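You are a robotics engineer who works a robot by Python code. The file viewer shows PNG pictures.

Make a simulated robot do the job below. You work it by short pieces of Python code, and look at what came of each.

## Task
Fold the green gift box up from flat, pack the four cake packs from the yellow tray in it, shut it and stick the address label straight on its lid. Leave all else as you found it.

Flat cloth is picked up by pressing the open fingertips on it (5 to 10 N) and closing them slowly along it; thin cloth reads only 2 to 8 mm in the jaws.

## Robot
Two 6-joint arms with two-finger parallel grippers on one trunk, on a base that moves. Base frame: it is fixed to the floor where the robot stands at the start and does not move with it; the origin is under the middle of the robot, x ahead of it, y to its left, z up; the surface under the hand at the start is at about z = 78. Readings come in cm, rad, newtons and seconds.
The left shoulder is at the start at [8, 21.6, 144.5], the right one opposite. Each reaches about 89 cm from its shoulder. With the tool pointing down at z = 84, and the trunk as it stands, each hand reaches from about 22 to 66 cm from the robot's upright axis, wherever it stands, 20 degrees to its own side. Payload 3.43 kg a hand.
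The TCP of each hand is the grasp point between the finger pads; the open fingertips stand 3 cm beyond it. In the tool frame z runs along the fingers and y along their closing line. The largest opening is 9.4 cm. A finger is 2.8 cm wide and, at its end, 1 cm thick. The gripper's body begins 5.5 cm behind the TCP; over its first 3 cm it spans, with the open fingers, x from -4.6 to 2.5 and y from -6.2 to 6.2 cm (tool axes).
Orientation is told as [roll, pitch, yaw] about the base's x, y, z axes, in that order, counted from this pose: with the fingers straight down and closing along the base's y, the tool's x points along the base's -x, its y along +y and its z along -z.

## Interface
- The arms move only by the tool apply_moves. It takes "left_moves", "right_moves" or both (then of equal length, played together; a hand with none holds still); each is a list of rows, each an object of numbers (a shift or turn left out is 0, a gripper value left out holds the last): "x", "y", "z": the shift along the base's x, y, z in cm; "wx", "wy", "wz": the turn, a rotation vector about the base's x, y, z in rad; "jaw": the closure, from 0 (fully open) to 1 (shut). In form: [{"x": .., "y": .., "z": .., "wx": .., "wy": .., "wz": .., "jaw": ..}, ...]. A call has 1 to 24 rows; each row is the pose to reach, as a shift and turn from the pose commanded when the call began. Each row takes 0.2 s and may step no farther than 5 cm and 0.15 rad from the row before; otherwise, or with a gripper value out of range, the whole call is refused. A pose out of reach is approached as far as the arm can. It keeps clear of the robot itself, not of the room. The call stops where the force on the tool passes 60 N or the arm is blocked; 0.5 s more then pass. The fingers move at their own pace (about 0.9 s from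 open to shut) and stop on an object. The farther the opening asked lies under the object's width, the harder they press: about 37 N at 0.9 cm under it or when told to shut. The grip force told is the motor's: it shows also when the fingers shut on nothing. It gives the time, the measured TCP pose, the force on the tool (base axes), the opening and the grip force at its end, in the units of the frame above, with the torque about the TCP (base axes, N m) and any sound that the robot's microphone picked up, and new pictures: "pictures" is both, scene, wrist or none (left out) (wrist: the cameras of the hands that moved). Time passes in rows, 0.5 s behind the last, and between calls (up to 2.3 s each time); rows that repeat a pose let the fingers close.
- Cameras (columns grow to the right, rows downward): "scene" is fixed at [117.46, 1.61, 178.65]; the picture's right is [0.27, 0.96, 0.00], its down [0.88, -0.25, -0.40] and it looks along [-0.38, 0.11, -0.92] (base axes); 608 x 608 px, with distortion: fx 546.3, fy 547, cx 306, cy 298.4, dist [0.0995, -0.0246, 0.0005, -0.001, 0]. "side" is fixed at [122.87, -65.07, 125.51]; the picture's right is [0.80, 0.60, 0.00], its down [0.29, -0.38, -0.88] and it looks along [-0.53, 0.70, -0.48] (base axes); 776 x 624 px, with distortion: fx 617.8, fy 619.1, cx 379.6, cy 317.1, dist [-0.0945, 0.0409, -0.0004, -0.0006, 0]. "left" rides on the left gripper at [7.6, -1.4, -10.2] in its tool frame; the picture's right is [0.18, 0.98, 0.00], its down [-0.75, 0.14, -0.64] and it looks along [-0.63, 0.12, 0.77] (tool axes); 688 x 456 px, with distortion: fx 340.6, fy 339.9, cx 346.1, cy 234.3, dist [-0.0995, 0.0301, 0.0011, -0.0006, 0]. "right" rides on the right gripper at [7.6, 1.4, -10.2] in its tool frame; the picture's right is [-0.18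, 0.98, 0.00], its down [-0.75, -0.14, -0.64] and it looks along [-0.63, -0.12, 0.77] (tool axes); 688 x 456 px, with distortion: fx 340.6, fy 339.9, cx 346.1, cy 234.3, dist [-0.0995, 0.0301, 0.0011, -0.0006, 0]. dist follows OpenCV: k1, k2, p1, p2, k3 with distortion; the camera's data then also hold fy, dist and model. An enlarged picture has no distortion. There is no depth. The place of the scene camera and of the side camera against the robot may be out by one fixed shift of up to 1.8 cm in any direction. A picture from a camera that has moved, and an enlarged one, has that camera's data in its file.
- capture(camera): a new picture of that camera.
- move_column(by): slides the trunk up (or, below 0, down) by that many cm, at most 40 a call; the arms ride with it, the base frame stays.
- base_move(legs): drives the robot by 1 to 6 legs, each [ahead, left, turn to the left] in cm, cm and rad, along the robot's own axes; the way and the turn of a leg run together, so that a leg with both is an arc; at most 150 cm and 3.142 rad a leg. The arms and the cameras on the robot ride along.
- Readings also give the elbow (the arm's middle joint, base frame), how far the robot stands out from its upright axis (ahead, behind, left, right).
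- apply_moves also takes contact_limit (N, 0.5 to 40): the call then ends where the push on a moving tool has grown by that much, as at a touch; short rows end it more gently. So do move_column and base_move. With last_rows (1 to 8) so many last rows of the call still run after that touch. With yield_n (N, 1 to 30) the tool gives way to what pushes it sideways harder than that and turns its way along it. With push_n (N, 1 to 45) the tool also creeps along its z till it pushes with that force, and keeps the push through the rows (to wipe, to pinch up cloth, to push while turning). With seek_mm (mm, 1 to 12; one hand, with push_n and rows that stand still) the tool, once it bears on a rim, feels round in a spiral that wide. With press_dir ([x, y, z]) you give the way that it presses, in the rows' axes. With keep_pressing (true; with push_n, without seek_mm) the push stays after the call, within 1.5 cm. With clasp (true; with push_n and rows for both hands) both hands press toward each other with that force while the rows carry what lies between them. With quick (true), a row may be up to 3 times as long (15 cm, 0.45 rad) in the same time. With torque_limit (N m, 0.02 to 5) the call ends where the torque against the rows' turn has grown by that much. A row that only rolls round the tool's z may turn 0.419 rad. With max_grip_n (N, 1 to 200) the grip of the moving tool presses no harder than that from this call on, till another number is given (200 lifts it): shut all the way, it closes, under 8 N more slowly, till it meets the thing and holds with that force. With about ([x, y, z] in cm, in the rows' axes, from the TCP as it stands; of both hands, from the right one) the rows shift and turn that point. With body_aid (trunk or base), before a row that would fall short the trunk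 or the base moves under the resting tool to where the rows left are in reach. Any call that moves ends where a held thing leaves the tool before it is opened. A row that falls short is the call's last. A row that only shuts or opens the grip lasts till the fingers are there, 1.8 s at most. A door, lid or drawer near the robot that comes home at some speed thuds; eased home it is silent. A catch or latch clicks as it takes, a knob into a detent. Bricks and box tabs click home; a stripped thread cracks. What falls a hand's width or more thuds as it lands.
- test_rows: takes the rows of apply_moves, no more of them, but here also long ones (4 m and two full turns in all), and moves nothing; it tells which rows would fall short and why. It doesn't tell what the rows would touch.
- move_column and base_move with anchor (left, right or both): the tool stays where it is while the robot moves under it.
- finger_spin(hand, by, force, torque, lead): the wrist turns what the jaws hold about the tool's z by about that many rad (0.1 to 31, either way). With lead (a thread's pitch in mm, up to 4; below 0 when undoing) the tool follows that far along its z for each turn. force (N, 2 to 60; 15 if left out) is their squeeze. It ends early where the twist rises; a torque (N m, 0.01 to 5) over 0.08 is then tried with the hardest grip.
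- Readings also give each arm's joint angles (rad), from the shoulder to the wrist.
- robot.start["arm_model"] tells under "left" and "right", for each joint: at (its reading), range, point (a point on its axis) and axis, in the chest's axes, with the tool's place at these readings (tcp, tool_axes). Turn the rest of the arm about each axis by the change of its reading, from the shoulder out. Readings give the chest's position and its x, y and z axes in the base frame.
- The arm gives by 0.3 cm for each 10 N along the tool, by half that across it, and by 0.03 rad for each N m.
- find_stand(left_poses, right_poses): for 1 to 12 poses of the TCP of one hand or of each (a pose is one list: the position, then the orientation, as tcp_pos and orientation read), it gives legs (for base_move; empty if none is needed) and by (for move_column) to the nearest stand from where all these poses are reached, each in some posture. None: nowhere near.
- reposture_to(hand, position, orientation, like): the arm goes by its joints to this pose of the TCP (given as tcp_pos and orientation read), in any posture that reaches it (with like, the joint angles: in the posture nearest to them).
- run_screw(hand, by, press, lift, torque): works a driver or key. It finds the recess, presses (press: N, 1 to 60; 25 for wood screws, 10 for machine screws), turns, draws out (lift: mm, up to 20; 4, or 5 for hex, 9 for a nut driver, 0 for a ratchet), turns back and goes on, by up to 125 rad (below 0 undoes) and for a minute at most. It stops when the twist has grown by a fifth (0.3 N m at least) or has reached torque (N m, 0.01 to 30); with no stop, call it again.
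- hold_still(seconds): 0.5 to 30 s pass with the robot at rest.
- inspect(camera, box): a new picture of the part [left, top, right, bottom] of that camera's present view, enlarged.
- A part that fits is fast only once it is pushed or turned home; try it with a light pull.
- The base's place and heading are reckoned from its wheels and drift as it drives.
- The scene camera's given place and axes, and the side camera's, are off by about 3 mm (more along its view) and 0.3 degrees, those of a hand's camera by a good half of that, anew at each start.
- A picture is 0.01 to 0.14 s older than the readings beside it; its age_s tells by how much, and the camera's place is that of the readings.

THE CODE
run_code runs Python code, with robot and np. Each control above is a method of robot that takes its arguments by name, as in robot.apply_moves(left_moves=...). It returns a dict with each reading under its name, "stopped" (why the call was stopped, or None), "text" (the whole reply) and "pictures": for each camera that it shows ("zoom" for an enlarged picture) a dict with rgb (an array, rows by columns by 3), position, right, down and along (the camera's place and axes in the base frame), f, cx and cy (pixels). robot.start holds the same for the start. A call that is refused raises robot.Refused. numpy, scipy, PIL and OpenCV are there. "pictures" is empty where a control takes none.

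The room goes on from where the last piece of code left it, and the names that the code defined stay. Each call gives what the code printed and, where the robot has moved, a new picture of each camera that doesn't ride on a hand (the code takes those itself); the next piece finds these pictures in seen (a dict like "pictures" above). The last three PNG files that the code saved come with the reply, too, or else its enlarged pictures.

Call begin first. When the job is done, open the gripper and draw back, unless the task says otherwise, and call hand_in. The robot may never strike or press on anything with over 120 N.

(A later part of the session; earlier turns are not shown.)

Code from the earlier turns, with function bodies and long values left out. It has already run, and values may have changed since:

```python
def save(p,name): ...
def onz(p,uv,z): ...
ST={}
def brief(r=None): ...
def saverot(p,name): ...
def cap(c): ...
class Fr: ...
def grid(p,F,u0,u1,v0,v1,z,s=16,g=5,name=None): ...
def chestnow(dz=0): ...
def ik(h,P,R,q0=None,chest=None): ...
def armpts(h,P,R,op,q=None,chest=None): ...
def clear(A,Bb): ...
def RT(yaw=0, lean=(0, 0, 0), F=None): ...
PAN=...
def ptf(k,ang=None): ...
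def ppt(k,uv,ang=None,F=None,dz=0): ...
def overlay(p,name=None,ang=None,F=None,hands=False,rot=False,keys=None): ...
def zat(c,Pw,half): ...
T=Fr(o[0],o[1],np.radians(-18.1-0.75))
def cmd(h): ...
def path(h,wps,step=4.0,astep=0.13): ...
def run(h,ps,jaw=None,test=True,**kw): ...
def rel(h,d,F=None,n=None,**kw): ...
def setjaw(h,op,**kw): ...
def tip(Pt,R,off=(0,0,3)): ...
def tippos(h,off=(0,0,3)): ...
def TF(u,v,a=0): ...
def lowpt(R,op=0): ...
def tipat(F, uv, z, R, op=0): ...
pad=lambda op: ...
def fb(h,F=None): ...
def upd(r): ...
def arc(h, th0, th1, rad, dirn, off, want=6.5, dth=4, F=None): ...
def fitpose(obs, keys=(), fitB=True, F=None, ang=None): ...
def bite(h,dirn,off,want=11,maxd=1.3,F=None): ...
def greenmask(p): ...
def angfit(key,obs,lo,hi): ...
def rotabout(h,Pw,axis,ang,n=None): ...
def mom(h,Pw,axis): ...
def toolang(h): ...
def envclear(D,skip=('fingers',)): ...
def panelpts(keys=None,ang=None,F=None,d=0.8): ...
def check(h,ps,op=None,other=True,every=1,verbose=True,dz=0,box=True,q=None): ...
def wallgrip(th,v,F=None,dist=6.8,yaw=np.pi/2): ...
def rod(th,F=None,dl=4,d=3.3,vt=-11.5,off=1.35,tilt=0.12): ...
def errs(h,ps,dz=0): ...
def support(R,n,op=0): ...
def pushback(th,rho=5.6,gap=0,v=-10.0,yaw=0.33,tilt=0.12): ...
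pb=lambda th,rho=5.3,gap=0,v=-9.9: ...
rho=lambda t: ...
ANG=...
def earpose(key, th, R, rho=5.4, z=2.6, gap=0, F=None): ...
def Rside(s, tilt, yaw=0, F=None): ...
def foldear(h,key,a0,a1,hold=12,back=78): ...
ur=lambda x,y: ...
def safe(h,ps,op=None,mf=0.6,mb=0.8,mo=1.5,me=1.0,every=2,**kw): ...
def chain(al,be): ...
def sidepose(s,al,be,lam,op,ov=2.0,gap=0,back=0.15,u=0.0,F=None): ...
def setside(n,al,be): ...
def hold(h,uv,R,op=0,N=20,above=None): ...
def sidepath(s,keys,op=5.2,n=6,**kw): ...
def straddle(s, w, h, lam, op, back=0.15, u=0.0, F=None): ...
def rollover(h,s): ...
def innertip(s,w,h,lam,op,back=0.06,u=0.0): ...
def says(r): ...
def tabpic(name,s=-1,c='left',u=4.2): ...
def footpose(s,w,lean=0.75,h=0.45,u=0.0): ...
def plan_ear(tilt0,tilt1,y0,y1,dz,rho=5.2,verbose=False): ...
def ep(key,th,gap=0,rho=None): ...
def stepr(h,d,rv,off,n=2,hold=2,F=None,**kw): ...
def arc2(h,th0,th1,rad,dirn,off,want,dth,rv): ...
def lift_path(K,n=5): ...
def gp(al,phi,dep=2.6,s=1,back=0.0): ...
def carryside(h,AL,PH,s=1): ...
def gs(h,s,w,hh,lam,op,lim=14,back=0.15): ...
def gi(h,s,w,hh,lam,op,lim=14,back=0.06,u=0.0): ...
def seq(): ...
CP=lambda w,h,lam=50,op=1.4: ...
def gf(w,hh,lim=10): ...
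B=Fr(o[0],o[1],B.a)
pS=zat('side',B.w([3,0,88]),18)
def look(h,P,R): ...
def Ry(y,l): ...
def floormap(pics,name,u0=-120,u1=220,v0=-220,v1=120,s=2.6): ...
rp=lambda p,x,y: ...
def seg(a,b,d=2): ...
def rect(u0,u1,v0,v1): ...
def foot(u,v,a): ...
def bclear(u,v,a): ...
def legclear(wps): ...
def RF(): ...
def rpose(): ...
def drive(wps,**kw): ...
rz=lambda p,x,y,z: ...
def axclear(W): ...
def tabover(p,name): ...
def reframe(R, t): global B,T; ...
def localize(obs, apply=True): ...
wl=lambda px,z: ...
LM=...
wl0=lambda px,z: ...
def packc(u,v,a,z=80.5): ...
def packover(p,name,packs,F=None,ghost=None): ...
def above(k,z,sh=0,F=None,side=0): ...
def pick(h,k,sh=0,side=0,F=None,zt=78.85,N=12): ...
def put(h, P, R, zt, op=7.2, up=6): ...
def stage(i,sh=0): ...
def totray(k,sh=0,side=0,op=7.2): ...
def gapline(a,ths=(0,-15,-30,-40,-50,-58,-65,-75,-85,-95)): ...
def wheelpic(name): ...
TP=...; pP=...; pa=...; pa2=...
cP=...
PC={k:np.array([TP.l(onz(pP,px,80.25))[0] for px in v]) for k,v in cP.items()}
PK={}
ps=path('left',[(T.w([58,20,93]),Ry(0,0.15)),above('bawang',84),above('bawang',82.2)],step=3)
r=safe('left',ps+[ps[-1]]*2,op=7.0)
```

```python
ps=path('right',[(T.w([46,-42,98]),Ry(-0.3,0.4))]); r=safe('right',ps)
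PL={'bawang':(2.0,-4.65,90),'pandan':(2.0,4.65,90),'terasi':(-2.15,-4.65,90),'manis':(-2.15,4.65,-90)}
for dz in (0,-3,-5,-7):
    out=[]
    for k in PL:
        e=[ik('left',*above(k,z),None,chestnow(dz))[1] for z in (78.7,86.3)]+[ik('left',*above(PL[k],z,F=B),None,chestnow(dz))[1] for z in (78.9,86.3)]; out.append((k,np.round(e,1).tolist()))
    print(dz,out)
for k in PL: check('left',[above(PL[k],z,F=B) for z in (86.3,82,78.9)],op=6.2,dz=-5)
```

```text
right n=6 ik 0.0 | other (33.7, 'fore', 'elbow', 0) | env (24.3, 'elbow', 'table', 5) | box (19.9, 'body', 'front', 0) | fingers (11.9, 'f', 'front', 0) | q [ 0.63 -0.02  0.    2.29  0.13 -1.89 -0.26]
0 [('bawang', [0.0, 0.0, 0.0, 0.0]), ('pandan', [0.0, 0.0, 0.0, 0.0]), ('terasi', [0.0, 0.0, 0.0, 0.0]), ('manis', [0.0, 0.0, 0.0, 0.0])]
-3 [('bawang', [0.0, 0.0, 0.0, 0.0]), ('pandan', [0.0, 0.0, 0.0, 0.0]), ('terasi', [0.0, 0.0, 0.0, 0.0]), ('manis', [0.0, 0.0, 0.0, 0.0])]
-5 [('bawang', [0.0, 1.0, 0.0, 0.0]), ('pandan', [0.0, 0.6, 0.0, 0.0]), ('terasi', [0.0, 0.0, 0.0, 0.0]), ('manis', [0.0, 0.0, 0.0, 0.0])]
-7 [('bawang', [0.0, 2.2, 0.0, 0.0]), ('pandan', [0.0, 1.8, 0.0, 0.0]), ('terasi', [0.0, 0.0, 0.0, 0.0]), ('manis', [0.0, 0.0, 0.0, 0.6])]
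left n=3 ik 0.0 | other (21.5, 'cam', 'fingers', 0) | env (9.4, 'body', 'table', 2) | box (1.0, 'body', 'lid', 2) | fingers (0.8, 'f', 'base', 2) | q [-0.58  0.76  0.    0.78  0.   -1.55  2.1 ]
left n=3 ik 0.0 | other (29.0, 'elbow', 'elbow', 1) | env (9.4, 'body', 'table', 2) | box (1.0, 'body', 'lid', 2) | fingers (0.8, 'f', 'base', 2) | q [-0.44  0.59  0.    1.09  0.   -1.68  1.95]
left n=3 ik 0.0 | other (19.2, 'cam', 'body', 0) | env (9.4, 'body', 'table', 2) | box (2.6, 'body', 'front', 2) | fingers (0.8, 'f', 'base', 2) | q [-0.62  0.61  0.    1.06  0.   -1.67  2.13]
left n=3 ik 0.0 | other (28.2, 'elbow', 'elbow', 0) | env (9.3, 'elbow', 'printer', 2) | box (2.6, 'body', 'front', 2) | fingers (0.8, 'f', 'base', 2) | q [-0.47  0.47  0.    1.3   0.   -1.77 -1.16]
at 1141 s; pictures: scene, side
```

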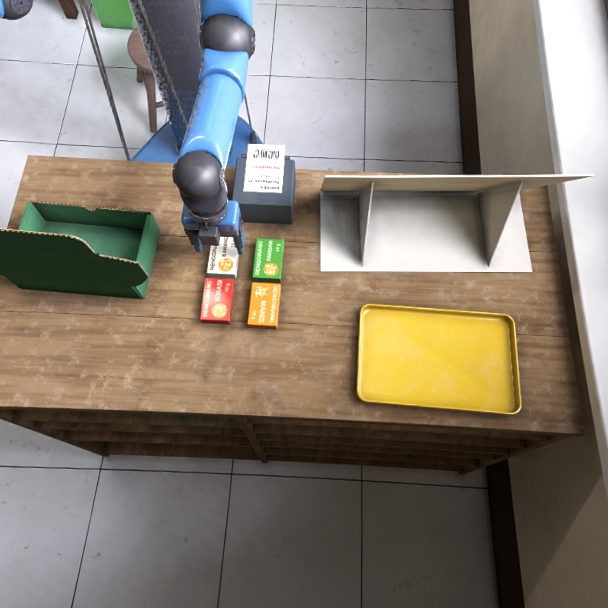

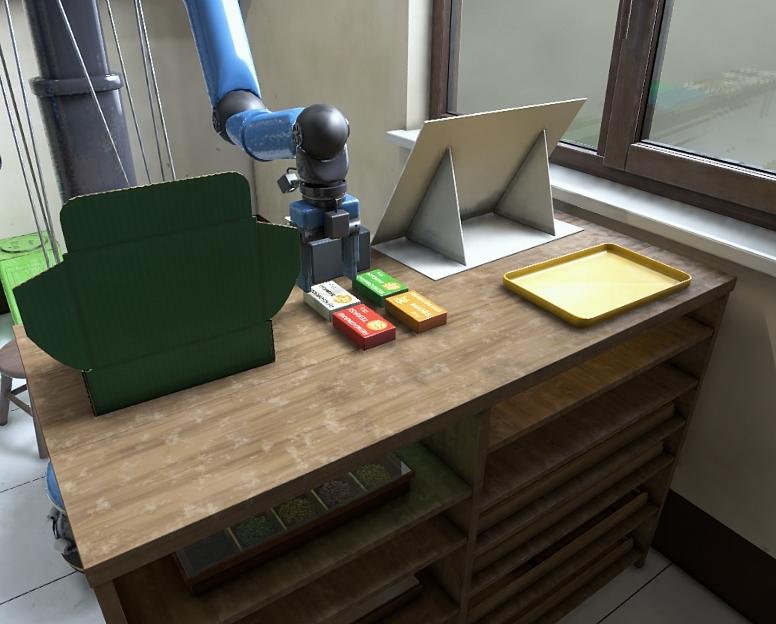

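```python
PL['bawang']=(1.3,-4.65,90); PL['pandan']=(1.3,4.65,90)
def tobox(k,zlow=81.5):
    u,v,a=PL[k]; P0,R0_=cmd('left')
    wps=[(np.array([P0[0],P0[1],89.6]),R0_),above((-2,17.5,a*0.85),86.6,F=B),above((min(u,-0.5),v,a),86.6,F=B),above((min(u,0.5),v,a),84,F=B),above(PL[k],zlow,F=B)]
    ps=path('left',wps,step=2.5,astep=0.1); r=safe('left',ps+[ps[-1]]*2,mb=1.2,mf=0.6,contact_limit=None) if False else safe('left',ps+[ps[-1]]*2,mb=1.2,mf=0.6)
    print(r['stopped'],ST['left_opening']); return not r['stopped']
if pick('left','bawang',zt=78.7):
    tobox('bawang')
    overlay(cap('left'),'a.png',rot=True,hands=True)
    pC=zat('scene',B.w([0,0,82]),16); overlay(pC,'c.png',keys=['base','front','back','outL','outR'])
```

```text
down None [0.05 0.27 0.03] 78.7
grip 5.45 10.5 [-0.42  0.11  0.68]
up None [-0.41  0.04 -0.9 ] 5.45
left n=30 ik 0.0 | other (20.2, 'cam', 'fingers', 24) | env (6.1, 'fingers', 'printer', 6) | box (2.0, 'body', 'lid', 28) | fingers (1.9, 'f', 'outL', 16) | q [-0.59  0.76  0.    0.72  0.   -1.48  2.1 ]
None 5.45
at 1153 s; pictures: scene, side, a.png, c.png
```

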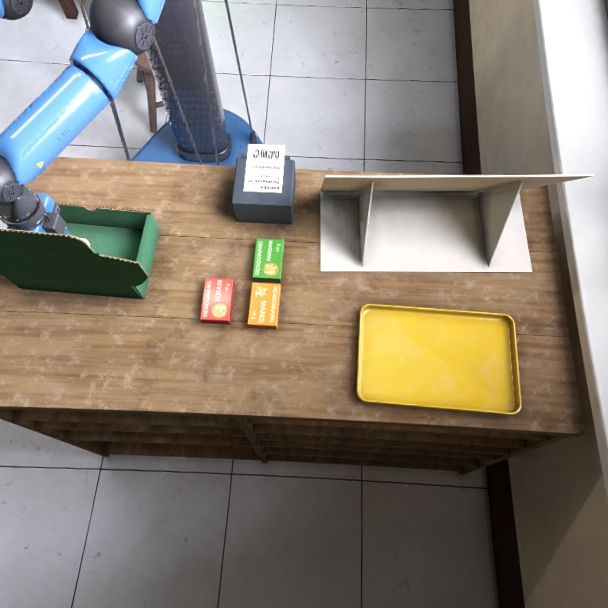

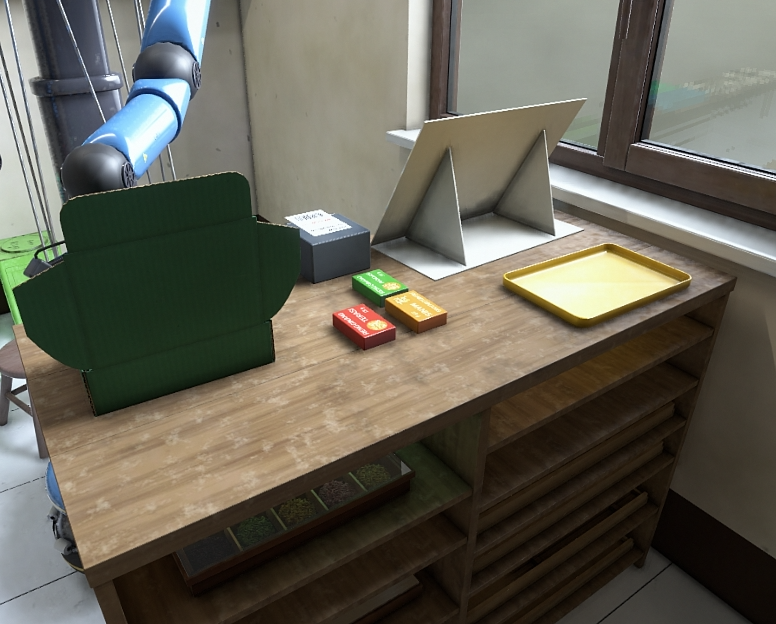

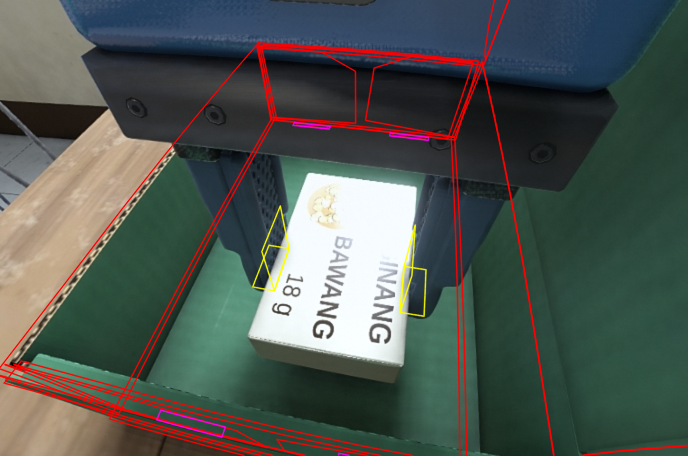

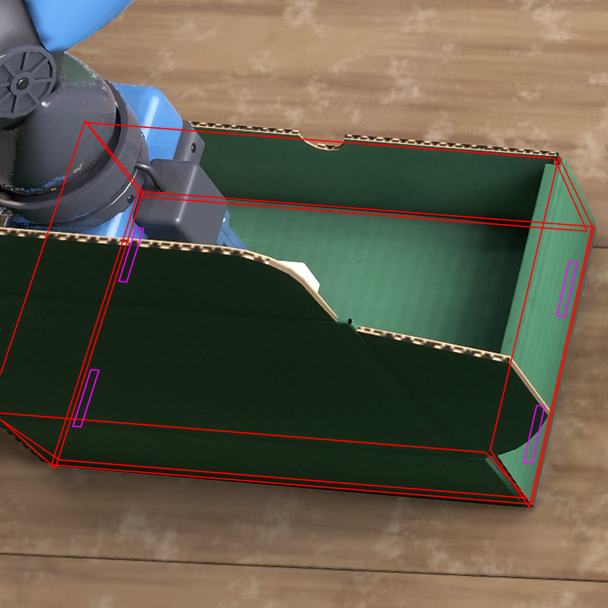

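```python
o=B.w([0.35,0.15,0]); B=Fr(o[0],o[1],B.a)
P,R=above(PL['bawang'],81,F=B)
put('left',P,R,79.0,op=6.8,up=7)
ps=path('left',[above((-1.5,-2,45),87,F=B),(tip(B.w([-1.5,0,87.5]),RT(0,(0,-0.1,0),B)),RT(0,(0,-0.1,0),B))],astep=0.12); safe('left',ps+[ps[-1]]*2,op=6.8)
pL=cap('left'); overlay(pL,'a.png',rot=True); saverot(pL,'b.png')
```

```text
touch True 78.98 [0.2  0.03 0.1 ]
6.75 [-0.64 -0.06  0.67]
up None
left n=16 ik 0.0 | other (20.5, 'cam', 'body', 2) | env (15.4, 'elbow', 'printer', 14) | box (2.4, 'body', 'lid', 0) | fingers (2.6, 'f', 'lid', 0) | q [-0.56  0.5   0.    1.35 -0.05 -1.77  0.49]
at 1165 s; pictures: scene, side, a.png, b.png
```

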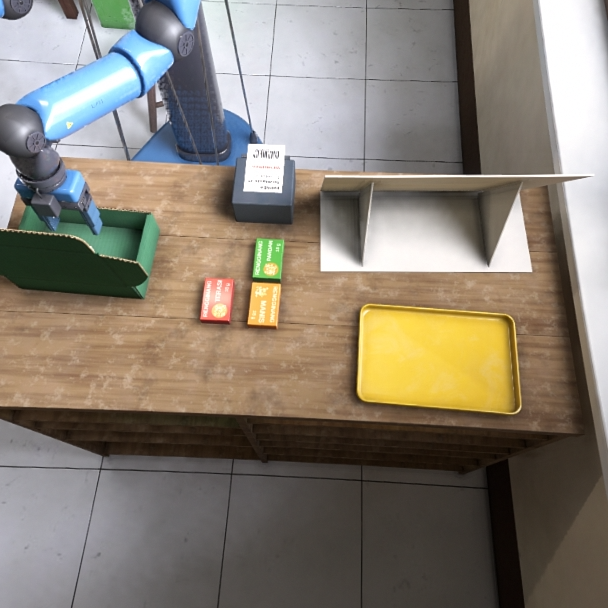

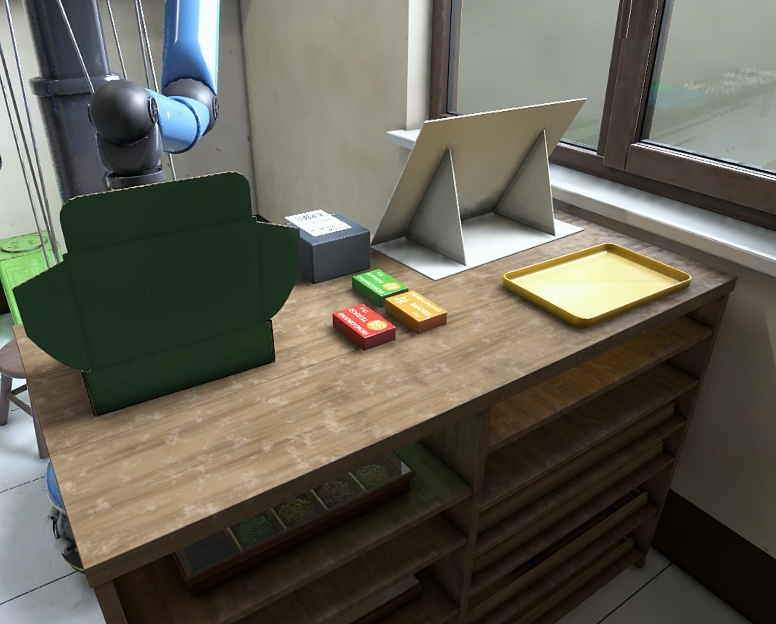

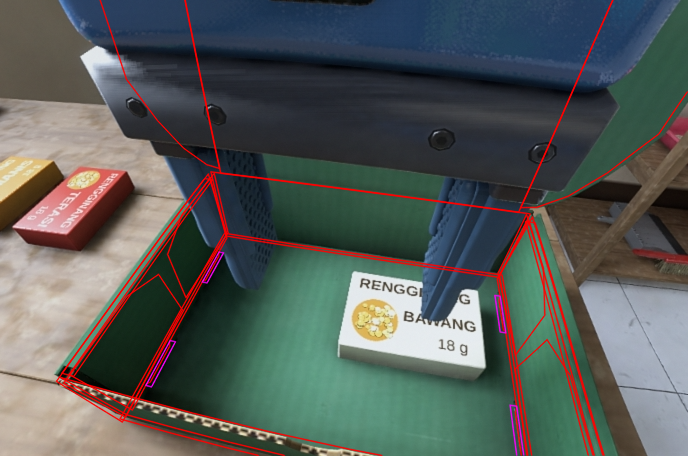

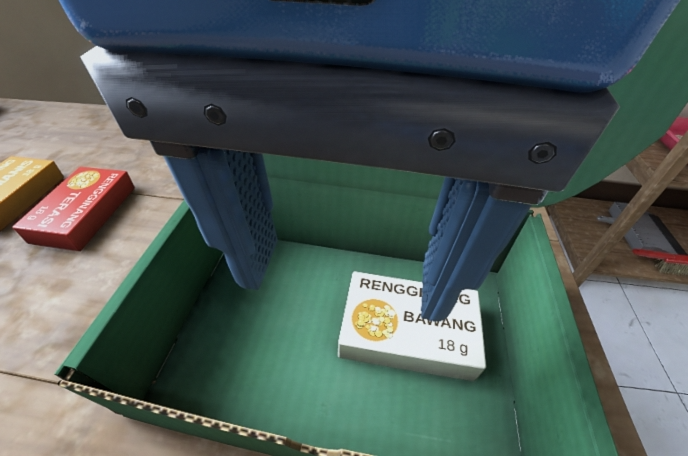

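```python
def tostage(k,op=7.0):
    P0,R0_=cmd('left'); u,v,a=PK[k]
    wps=[(np.array([P0[0],P0[1],89.8]),R0_),above((-2,18,0),86.8,F=B),above(k,85),above(k,82.0)]
    ps=path('left',wps,step=2.5,astep=0.12); r=safe('left',ps+[ps[-1]]*2,op=op,mb=1.2)
    packover(cap('left'),'a.png',[v+(80.25,) for v in PK.values()],ghost=('left',80.25))
PK.pop('bawang'); tostage('pandan')
if pick('left','pandan',zt=78.7):
    if tobox('pandan',zlow=82.0):
        packover(cap('left'),'b.png',[PL['bawang']+(80.55,),PL['pandan']+(80.55,)],F=B)
```

```text
left n=20 ik 0.0 | other (26.8, 'body', 'body', 0) | env (4.7, 'body', 'board4', 16) | box (6.3, 'body', 'dustL', 8) | fingers (2.2, 'f', 'topL', 4) | q [ 0.15  0.36  0.    1.4   0.   -1.77 -0.18]
down None [-0.07 -0.1  -0.01] 78.76
grip 5.46 9.4 [-0.45  0.66  1.19]
up None [-0.18  0.48  0.6 ] 5.46
left n=27 ik 0.0 | other (28.6, 'cam', 'body', 22) | env (4.9, 'body', 'board7', 0) | box (2.0, 'body', 'lid', 24) | fingers (1.9, 'f', 'outL', 18) | q [-0.44  0.58  0.    1.05  0.   -1.63  1.95]
None 5.46
at 1181 s; pictures: scene, side, a.png, b.png
```

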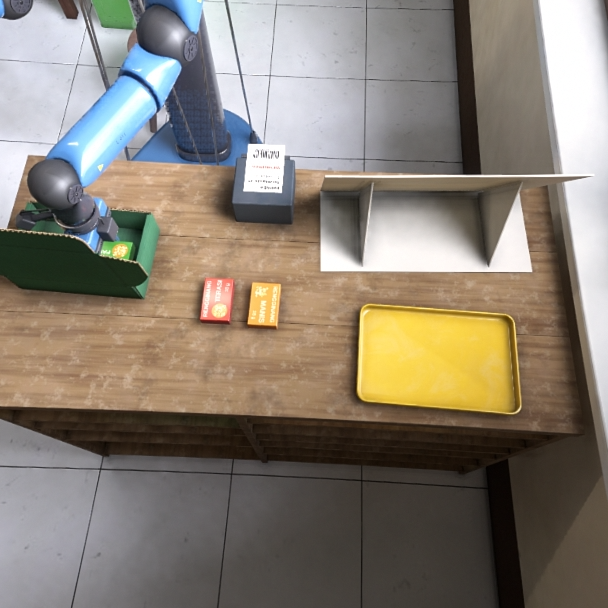

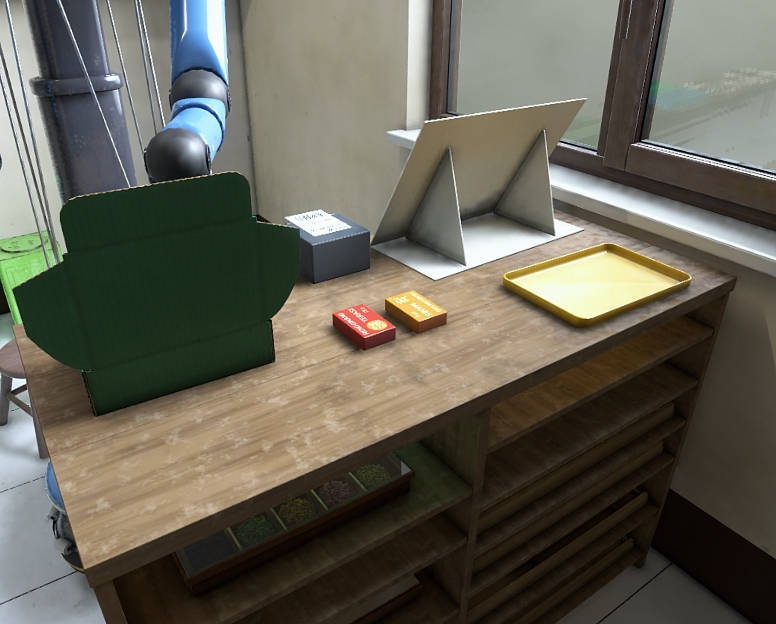

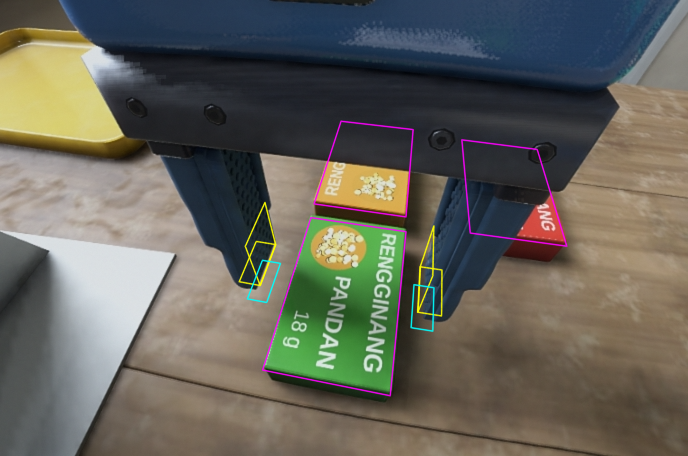

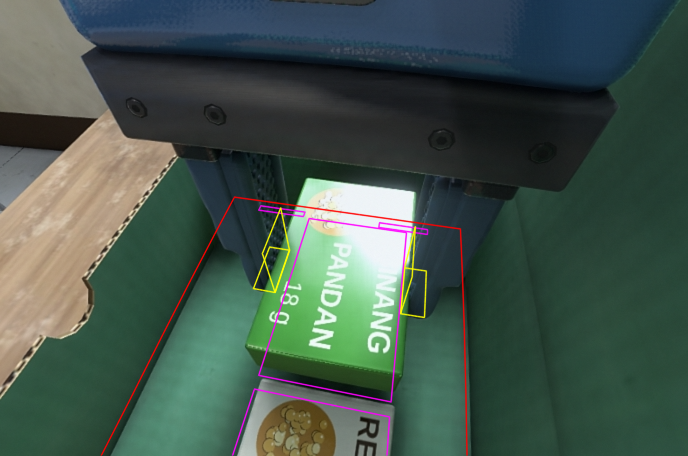

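```python
P,R=above((1.3,4.6,90),81,F=B)
put('left',P,R,79.05,op=6.8,up=3.2)
setjaw('left',0,max_grip_n=30)
def pushback_(v,u0=-3.3,u1=0.75):
    ps=path('left',[above((u0,v,90),81.8,F=B)],step=2); safe('left',ps,op=0)
    ps=path('left',[above((u0,v,90),78.9,F=B)],step=0.8); r=run('left',ps,contact_limit=3)
    if r['stopped']: print('down',r['stopped']); return
    ps=path('left',[above((u1,v,90),78.9,F=B)],step=0.4); r=run('left',ps+[ps[-1]]*2,contact_limit=2.5); print(r['stopped'],B.l(tippos('left')),fb('left'))
    ps=path('left',[above((u1-1.0,v,90),78.9,F=B),above((u1-1.5,v,90),81.8,F=B)],step=1); run('left',ps)
pushback_(4.8); pushback_(-4.3)
ps=path('left',[above((-1.5,-2,45),87,F=B),(tip(B.w([-1.5,0,87.5]),RT(0,(0,-0.1,0),B)),RT(0,(0,-0.1,0),B))],astep=0.12); safe('left',ps+[ps[-1]]*2,op=0)
setjaw('left',7.0)
pL=cap('left'); packover(pL,'a.png',[(4.5,4.8,90,80.55),(4.5,-4.3,90,80.55)],F=B)
```

```text
touch True 79.01 [-0.14 -0.43  1.3 ]
6.78 [-0.1   0.13 -0.14]
up None
left n=3 ik 0.0 | other (27.7, 'cam', 'fingers', 2) | env (12.3, 'body', 'table', 2) | box (3.5, 'body', 'lid', 0) | fingers (3.1, 'f', 'front', 2) | q [-0.47  0.44  0.    1.28  0.   -1.72  1.98]
None [ 0.75  4.83 78.91] [-0.09 -0.45  0.21]
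left n=5 ik 0.0 | other (19.2, 'cam', 'fingers', 4) | env (12.2, 'body', 'table', 0) | box (4.6, 'body', 'lid', 0) | fingers (3.1, 'f', 'front', 4) | q [-0.62  0.58  0.    1.04  0.   -1.63  2.13]
None [ 0.77 -4.28 79.02] [ 0.17 -0.48 -0.12]
left n=16 ik 0.0 | other (20.0, 'cam', 'fingers', 0) | env (12.9, 'body', 'table', 0) | box (4.1, 'body', 'lid', 0) | fingers (4.3, 'f', 'base', 0) | q [-0.56  0.5   0.    1.35 -0.05 -1.77  0.49]
at 1207 s; pictures: scene, side, a.png
```

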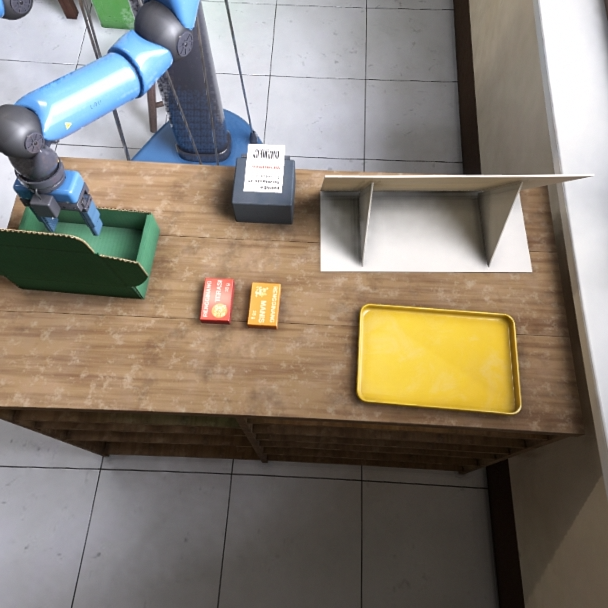

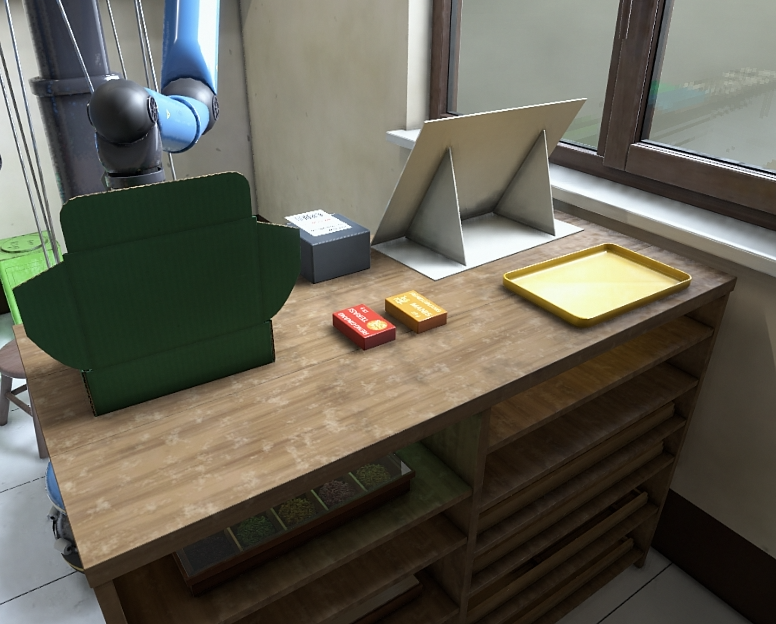

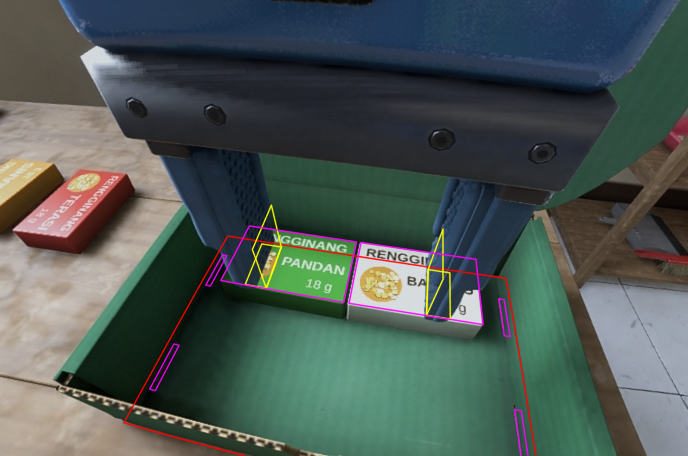

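```python
PK.pop('pandan'); PL['terasi']=(-2.4,-4.6,90); PL['manis']=(-2.4,4.85,-90)
tostage('terasi')
if pick('left','terasi',zt=78.7):
    if tobox('terasi',zlow=82.0):
        packover(cap('left'),'b.png',[(4.5,4.8,90,80.55),(4.5,-4.3,90,80.55),PL['terasi']+(80.55,)],F=B,ghost=('left',80.55))
        P,R=above(PL['terasi'],81,F=B); put('left',P,R,79.0,op=6.15,up=7)
        packover(cap('left'),'c.png',[(4.5,4.8,90,80.55),(4.5,-4.3,90,80.55),PL['terasi']+(80.55,)],F=B)
```

```text
left n=18 ik 0.0 | other (26.6, 'body', 'body', 0) | env (9.3, 'fingers', 'printer', 8) | box (3.2, 'body', 'dustL', 12) | fingers (2.1, 'f', 'topL', 4) | q [-0.04  0.65  0.    0.93  0.   -1.58  0.02]
down None [ 0.04  0.38 -0.01] 78.77
grip 5.46 10.4 [-0.28  0.3   1.06]
up None [-0.13  0.18  0.2 ] 5.46
left n=29 ik 0.0 | other (19.3, 'cam', 'fingers', 24) | env (9.2, 'fingers', 'printer', 14) | box (3.2, 'body', 'dustL', 6) | fingers (1.3, 'f', 'front', 26) | q [-0.62  0.62  0.    0.99  0.   -1.61  2.13]
None 5.46
touch True 79.08 [-0.24  0.27 -0.3 ]
6.17 [ 0.41  0.04 -0.08]
up None
at 1231 s; pictures: scene, side, a.png, b.png, c.png
```

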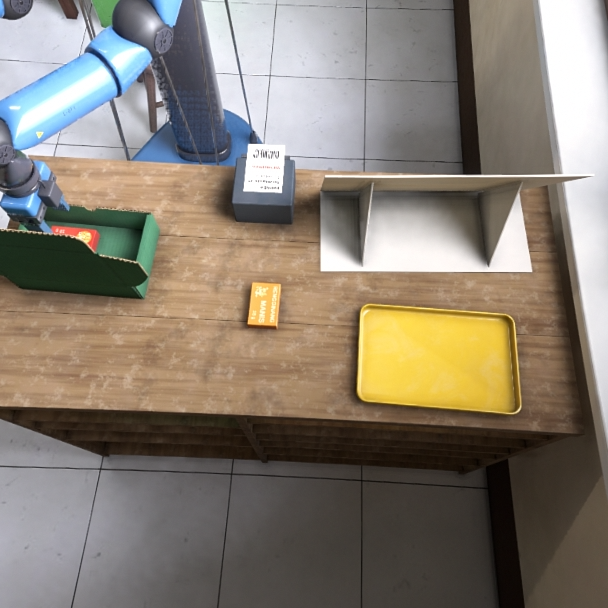

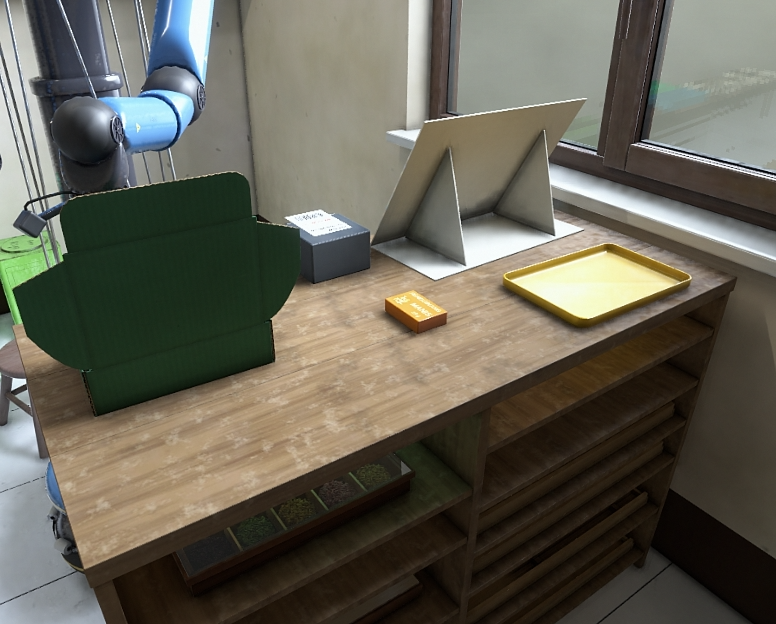

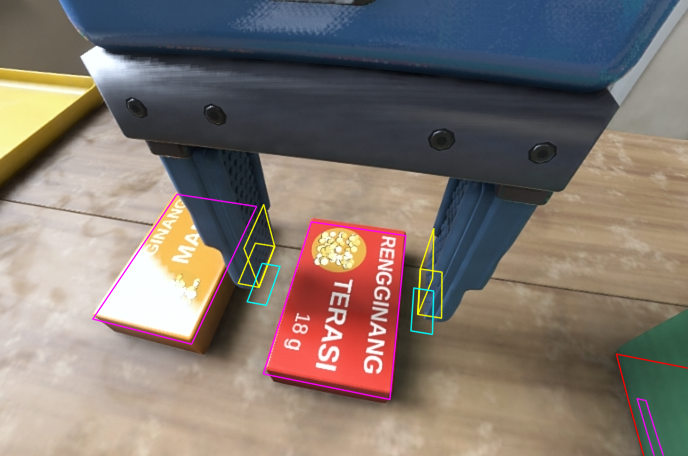

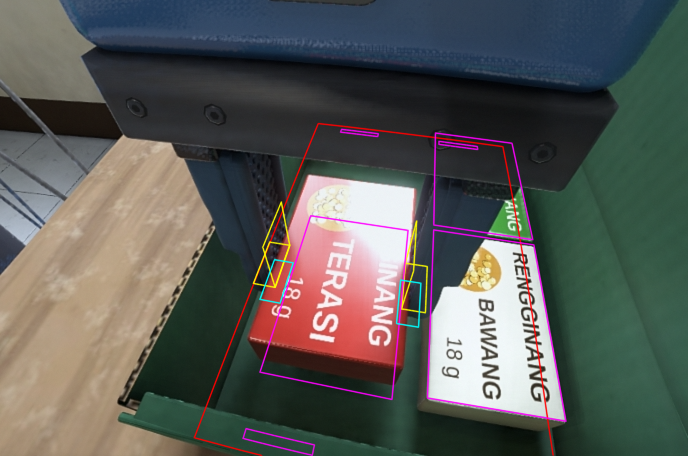

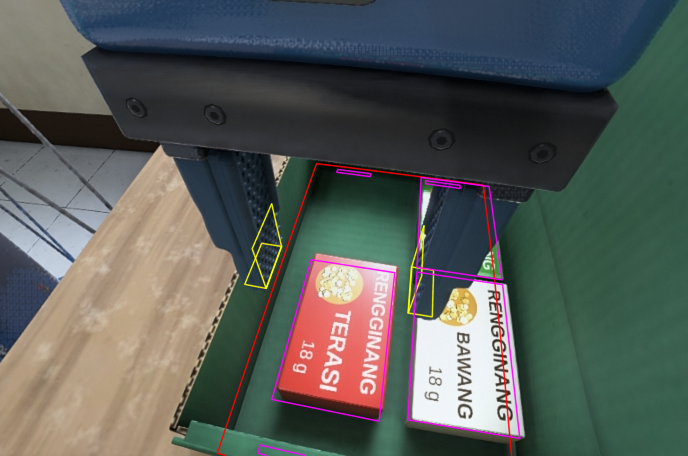

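```python
PK.pop('terasi'); PL['manis']=(-2.4,5.2,-90)
tostage('manis')
if pick('left','manis',zt=78.7):
    if tobox('manis',zlow=82.0):
        packover(cap('left'),'b.png',[(4.5,4.8,90,80.55),(4.5,-4.3,90,80.55),(-2.35,-4.2,90,80.55),(-2.4,4.9,90,80.55)],F=B,ghost=('left',80.55))
```

```text
left n=27 ik 0.0 | other (19.3, 'cam', 'body', 0) | env (6.8, 'fore', 'board8', 24) | box (5.4, 'body', 'lid', 4) | fingers (2.1, 'f', 'front', 2) | q [ 0.12  0.7   0.    0.83  0.   -1.54 -0.15]
down None [ 0.29 -0.18 -0.51] 78.77
grip 5.45 10.4 [-0.28  0.01  0.29]
up None [ 0.37 -0.45 -0.2 ] 5.45
left n=26 ik 0.0 | other (28.9, 'elbow', 'elbow', 20) | env (6.9, 'body', 'board6', 0) | box (4.7, 'body', 'dustL', 14) | fingers (1.3, 'f', 'front', 24) | q [-0.45  0.46  0.    1.25  0.   -1.71 -1.17]
None 5.45
at 1248 s; pictures: scene, side, a.png, b.png
```

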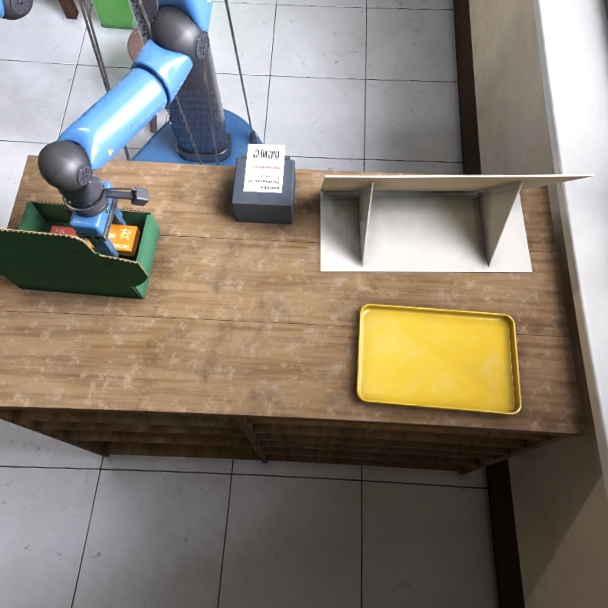

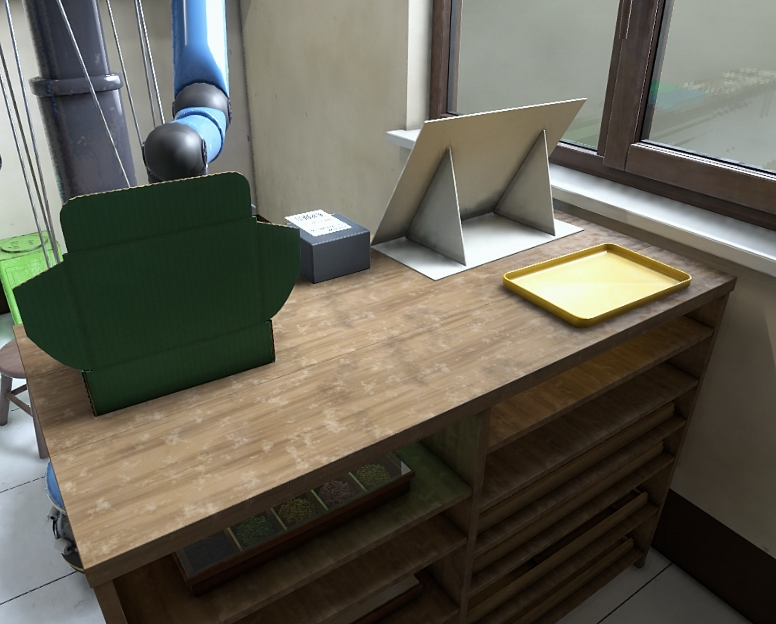

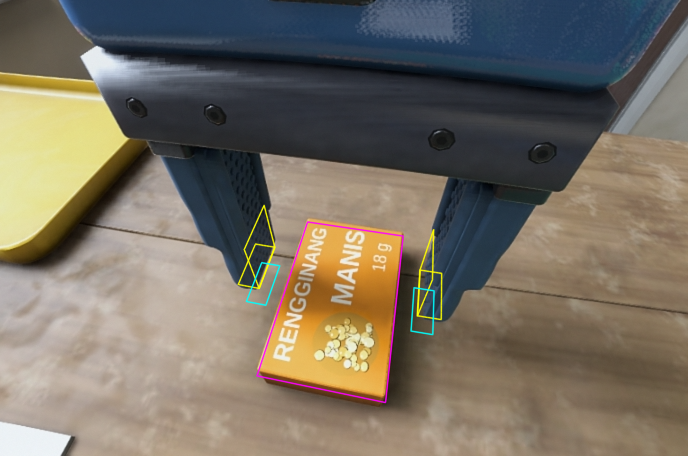

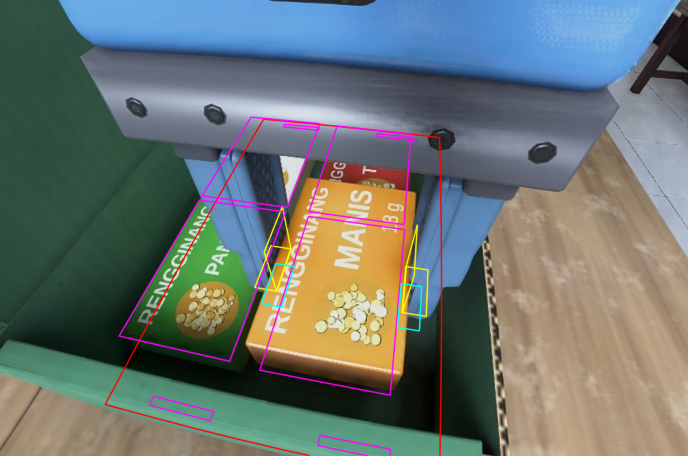

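```python
P,R=above((-2.4,5.05,-90),81,F=B); put('left',P,R,79.0,op=6.15,up=7)
ps=path('left',[above((-1.5,2,-45),87,F=B),(tip(B.w([-3.5,0,89]),RT(0,(0,-0.1,0),B)),RT(0,(0,-0.1,0),B))],astep=0.12); safe('left',ps+[ps[-1]]*2,op=6.15)
setjaw('left',9.4)
pL=cap('left'); saverot(pL,'a.png'); grid(pL,B,-10,10,-14,14,80.55,s=28,g=5,name='b.png');
```

```text
touch True 79.2 [-1.03  0.14  0.4 ]
6.17 [ 0.31 -0.03  0.27]
up None
left n=16 ik 0.0 | other (25.7, 'cam', 'fore', 14) | env (14.1, 'elbow', 'printer', 0) | box (4.8, 'body', 'lid', 4) | fingers (2.1, 'f', 'front', 0) | q [-0.58  0.46  0.    1.46 -0.05 -1.84  0.5 ]
at 1260 s; pictures: scene, side, a.png, b.png
```

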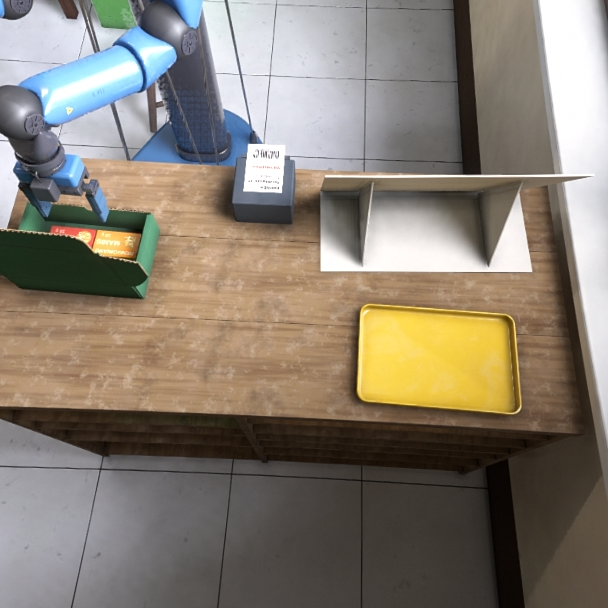

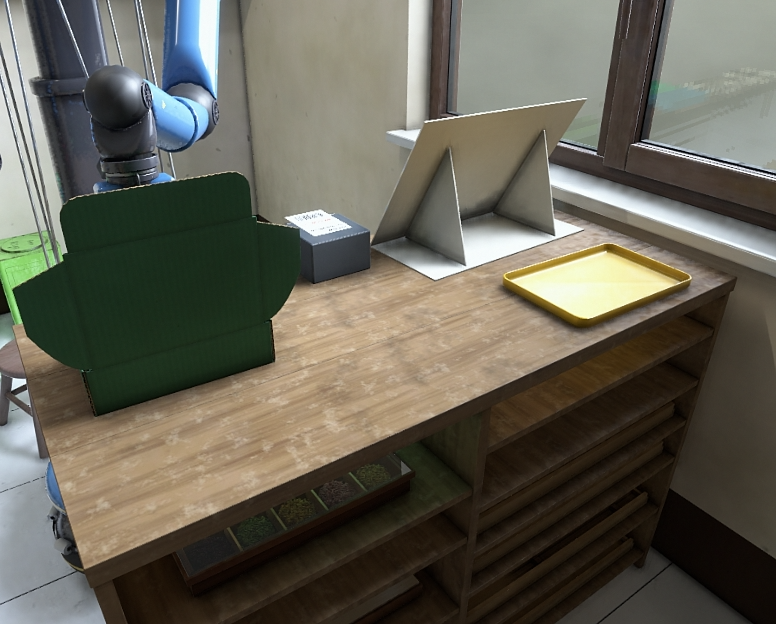

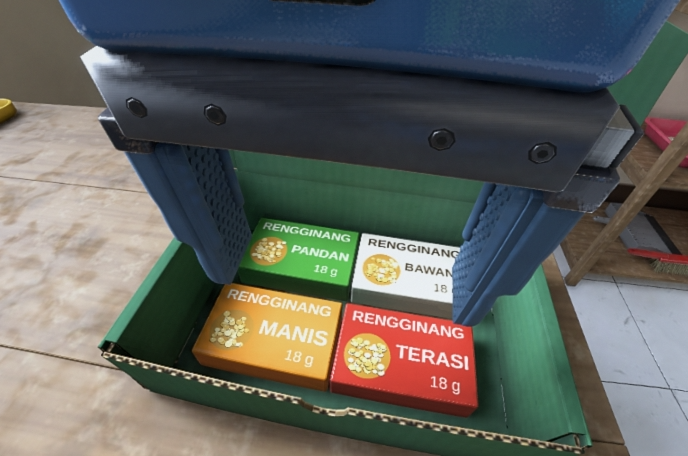

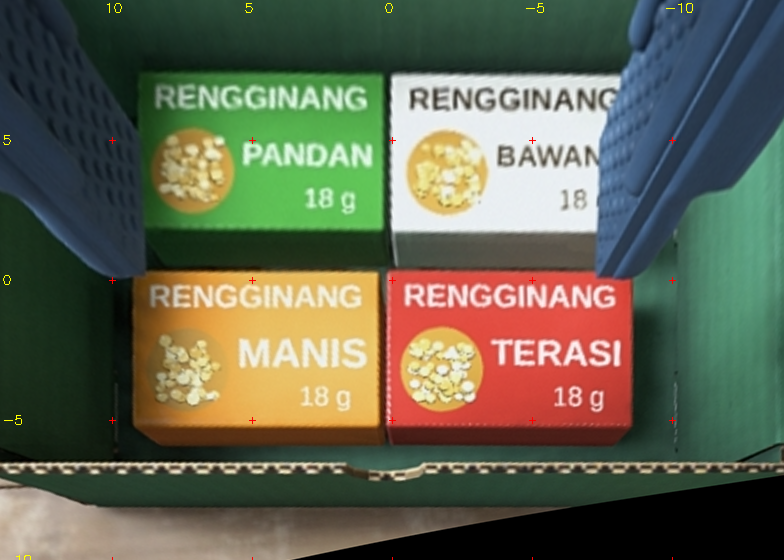

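```python
def fgrip(key,uv,d2,side,ang=None,back=0):
    ang=ang or ANG; R,t=ptf(key,ang); a=np.array([d2[0],d2[1],0.]); a/=np.linalg.norm(a); x=side*np.array([-a[1],a[0],0]); Rt=B.R@R@np.c_[x,np.cross(a,x),a]
    return tip(ppt(key,uv,ang,None,-0.15)[0],Rt)-Rt[:,2]*back,Rt
def sweep(h,key,uv,d2,side,angs,dz,other,op=0.3,oop=0):
    q=None; out=[]; o='left' if h=='right' else 'right'
    qo,eo=ik(o,*other,None,chestnow(dz)); O=armpts(o,*other,oop,qo,chestnow(dz))
    for th in angs:
        a={**ANG,key:th}; P,R=fgrip(key,uv,d2,side,a); q,e=ik(h,P,R,q,chestnow(dz)); A=armpts(h,P,R,op,q,chestnow(dz))
        print(' ',th,round(e,1),'other',clear(A,O),'env',envclear(A),'box',clear(A,panelpts([k for k in PAN if k!=key],a)),q.round(2))
    print('  holder err',round(eo,2),qo.round(2),clear({k:v for k,v in O.items() if k!='fingers'},panelpts()))
def holdpose(s,u=-2.0,z=85.0):
    R=RT(0,(-s*0.03,-0.3,0),B); return tipat(B,(u,s*11.55),z,R),R
c25,s25=np.cos(0.44),np.sin(0.44)
for dz in (-3,):
    print('tuck',dz); sweep('left','tuck',(32.1,8.0),(-s25,-c25),1,(0,35,70,105),dz,holdpose(-1))
ANG0=dict(ANG); ANG['tuck']=75
print('dustL'); sweep('left','dustL',(22.3,13.9),(-0.5,-0.866),-1,(0,40,80,120),-3,holdpose(-1))
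print('dustR'); sweep('right','dustR',(22.3,-13.9),(-0.5,0.866),1,(0,40,80,120),-3,holdpose(1))
ANG['tuck']=0
```

```text
tuck -3
  0 0.0 other (18.9, 'fingers', 'body') env (13.5, 'fore', 'board8') box (1.9, 'fingers', 'lid') [ 0.01  0.79  0.    0.98  1.16 -1.75  1.8 ]
  35 0.0 other (17.4, 'fingers', 'body') env (10.2, 'elbow', 'printer') box (1.9, 'fingers', 'lid') [ 0.02  0.53  0.    1.39  1.17 -1.56  1.38]
  70 0.0 other (16.4, 'fingers', 'body') env (7.3, 'elbow', 'printer') box (1.9, 'fingers', 'lid') [ 0.03  0.35  0.    1.5   1.31 -1.32  0.73]
  105 0.0 other (16.3, 'fingers', 'body') env (5.8, 'fore', 'printer') box (1.5, 'fingers', 'lid') [ 0.03  0.31  0.    1.32  1.63 -1.23 -0.13]
  holder err 0.0 [-0.09  0.14  0.    1.89 -0.02 -1.73  0.15] (8.0, 'body', 'front')
dustL
  0 0.0 other (22.2, 'fingers', 'body') env (8.1, 'fore', 'board8') box (2.7, 'fingers', 'lid') [ 0.1   0.8   0.    0.71  1.03 -1.71 -1.63]
  40 0.0 other (20.3, 'fingers', 'body') env (7.0, 'cam', 'printer') box (2.7, 'fingers', 'lid') [ 0.03  0.27  0.    1.64  0.82 -1.32 -0.88]
  80 0.0 other (13.9, 'body', 'body') env (9.0, 'fore', 'printer') box (2.7, 'fingers', 'lid') [-0.33  0.1   0.    1.89 -0.09 -1.02  0.11]
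  120 0.0 other (2.1, 'wrist', 'wrist') env (11.0, 'elbow', 'printer') box (1.5, 'body', 'tuck') [-0.65  0.34  0.    1.55 -0.87 -1.41  1.01]
  holder err 0.0 [-0.09  0.14  0.    1.89 -0.02 -1.73  0.15] (6.0, 'body', 'tuck')
dustR
  0 0.0 other (22.2, 'fingers', 'body') env (16.7, 'cam', 'table') box (2.7, 'fingers', 'lid') [ 0.34  0.75  0.    0.8   1.02 -1.84 -1.66]
  40 0.0 other (20.3, 'fingers', 'body') env (13.8, 'cam', 'table') box (2.7, 'fingers', 'lid') [ 0.31  0.24  0.    1.69  0.89 -1.44 -0.98]
  80 0.0 other (13.9, 'body', 'body') env (13.3, 'cam', 'table') box (2.7, 'fingers', 'lid') [-0.04 -0.    0.    2.01  0.08 -1.04 -0.08]
  120 0.0 other (2.1, 'wrist', 'wrist') env (13.0, 'cam', 'table') box (1.5, 'body', 'tuck') [-0.42  0.19  0.    1.77 -0.81 -1.38  0.89]
  holder err 0.0 [-0.36  0.24  0.    1.75 -0.06 -1.69  0.29] (6.0, 'body', 'tuck')
at 1260 s; pictures: none, as the robot has not moved
```

```python
def holdpose(s,u=-1.5,z=85.0):
    R=RT(0,(-s*0.35,-0.1,0),B); return tipat(B,(u,s*10.75),z,R),R
def holdwall(h,s,N=15):
    P,R=holdpose(s)
    if ST[h+'_opening']>0.3: setjaw(h,0,max_grip_n=30)
    safe(h,path(h,[(P+[0,0,5]+B.R@[0,s*2,0],R),(P+[0,0,0.8],R)],step=3),op=0,mf=0.4)
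    r=rel(h,[0,0,-1.5],n=8,contact_limit=3); print('touch',bool(r['stopped']))
    r=upd(robot.apply_moves(**{h+'_moves':[{}]*8},push_n=N,press_dir=[0,0,-1],keep_pressing=True)); print('hold',B.l(tippos(h,lowpt(R,0)[0])),fb(h))
setjaw('left',3.4)
TG=lambda th,back=0: fgrip('tuck',(32.1,8.0),(-s25,-c25),1,{**ANG,'tuck':th},back)
Pg,Rg=TG(0,5.5); print(B.l(Pg))
Rm=RT(0,(-0.4,-0.35,0),B)
ps=path('left',[(B.w([-4,14,96]),Rm)],step=3); safe('left',ps,op=3.4)
r=upd(robot.move_column(by=-3)); print(ST['chest position'])
ps=path('left',[(Pg+B.R@[-5,2,0],Rg),(Pg,Rg)],step=3,astep=0.12); print(errs('left',ps)); safe('left',ps+[ps[-1]]*2,op=3.4)
holdwall('right',-1)
pL=cap('left'); overlay(pL,'a.png',rot=True,hands=True)
pS=zat('side',B.w([8,8,98]),14); overlay(pS,'b.png',hands=True)
pC=zat('scene',B.w([8,4,98]),16); overlay(pC,'c.png',hands=True)
```

```text
[  9.82  15.69 106.23]
left n=5 ik 0.0 | other (28.0, 'elbow', 'elbow', 0) | env (10.5, 'elbow', 'printer', 2) | box (9.4, 'body', 'lid', 0) | fingers (5.6, 'f', 'front', 0) | q [-0.14  0.17  0.    1.94  0.36 -1.7   0.21]
[-7.79, -7.16, 132.48]
[0.0, 0.0, 0.0, 0.0, 0.0, 0.0, 0.0, 0.3, 0.5, 0.6, 0.5, 0.4, 0.2, 0.0, 0.0, 0.0, 0.0, 0.0, 0.0]
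left n=21 ik 0.56 | other (33.7, 'elbow', 'elbow', 0) | env (7.1, 'elbow', 'printer', 2) | box (8.4, 'body', 'tuck', 6) | fingers (3.4, 'f', 'tuck', 18) | q [ 0.09  0.83  0.    0.98  1.18 -1.84  1.8 ]
[0.0, 0.0, 0.0, 0.0, 0.0, 0.0, 0.0, 0.3, 0.5, 0.6, 0.5, 0.4, 0.2, 0.0, 0.0, 0.0, 0.0, 0.0, 0.0, 0.0, 0.0]
Traceback (most recent call last):
  File "code183", line 15, in <module>
    ps=path('left',[(Pg+B.R@[-5,2,0],Rg),(Pg,Rg)],step=3,astep=0.12); print(errs('left',ps)); safe('left',ps+[ps[-1]]*2,op=3.4)
                                                                                              ~~~~^^^^^^^^^^^^^^^^^^^^^^^^^^^^^
  File "code61", line 6, in safe
    print(errs(h,ps)); raise RuntimeError('plan not clear')
                       ^^^^^^^^^^^^^^^^^^^^^^^^^^^^^^^^^^^^
RuntimeError: plan not clear
at 1267 s; pictures: scene, side
```

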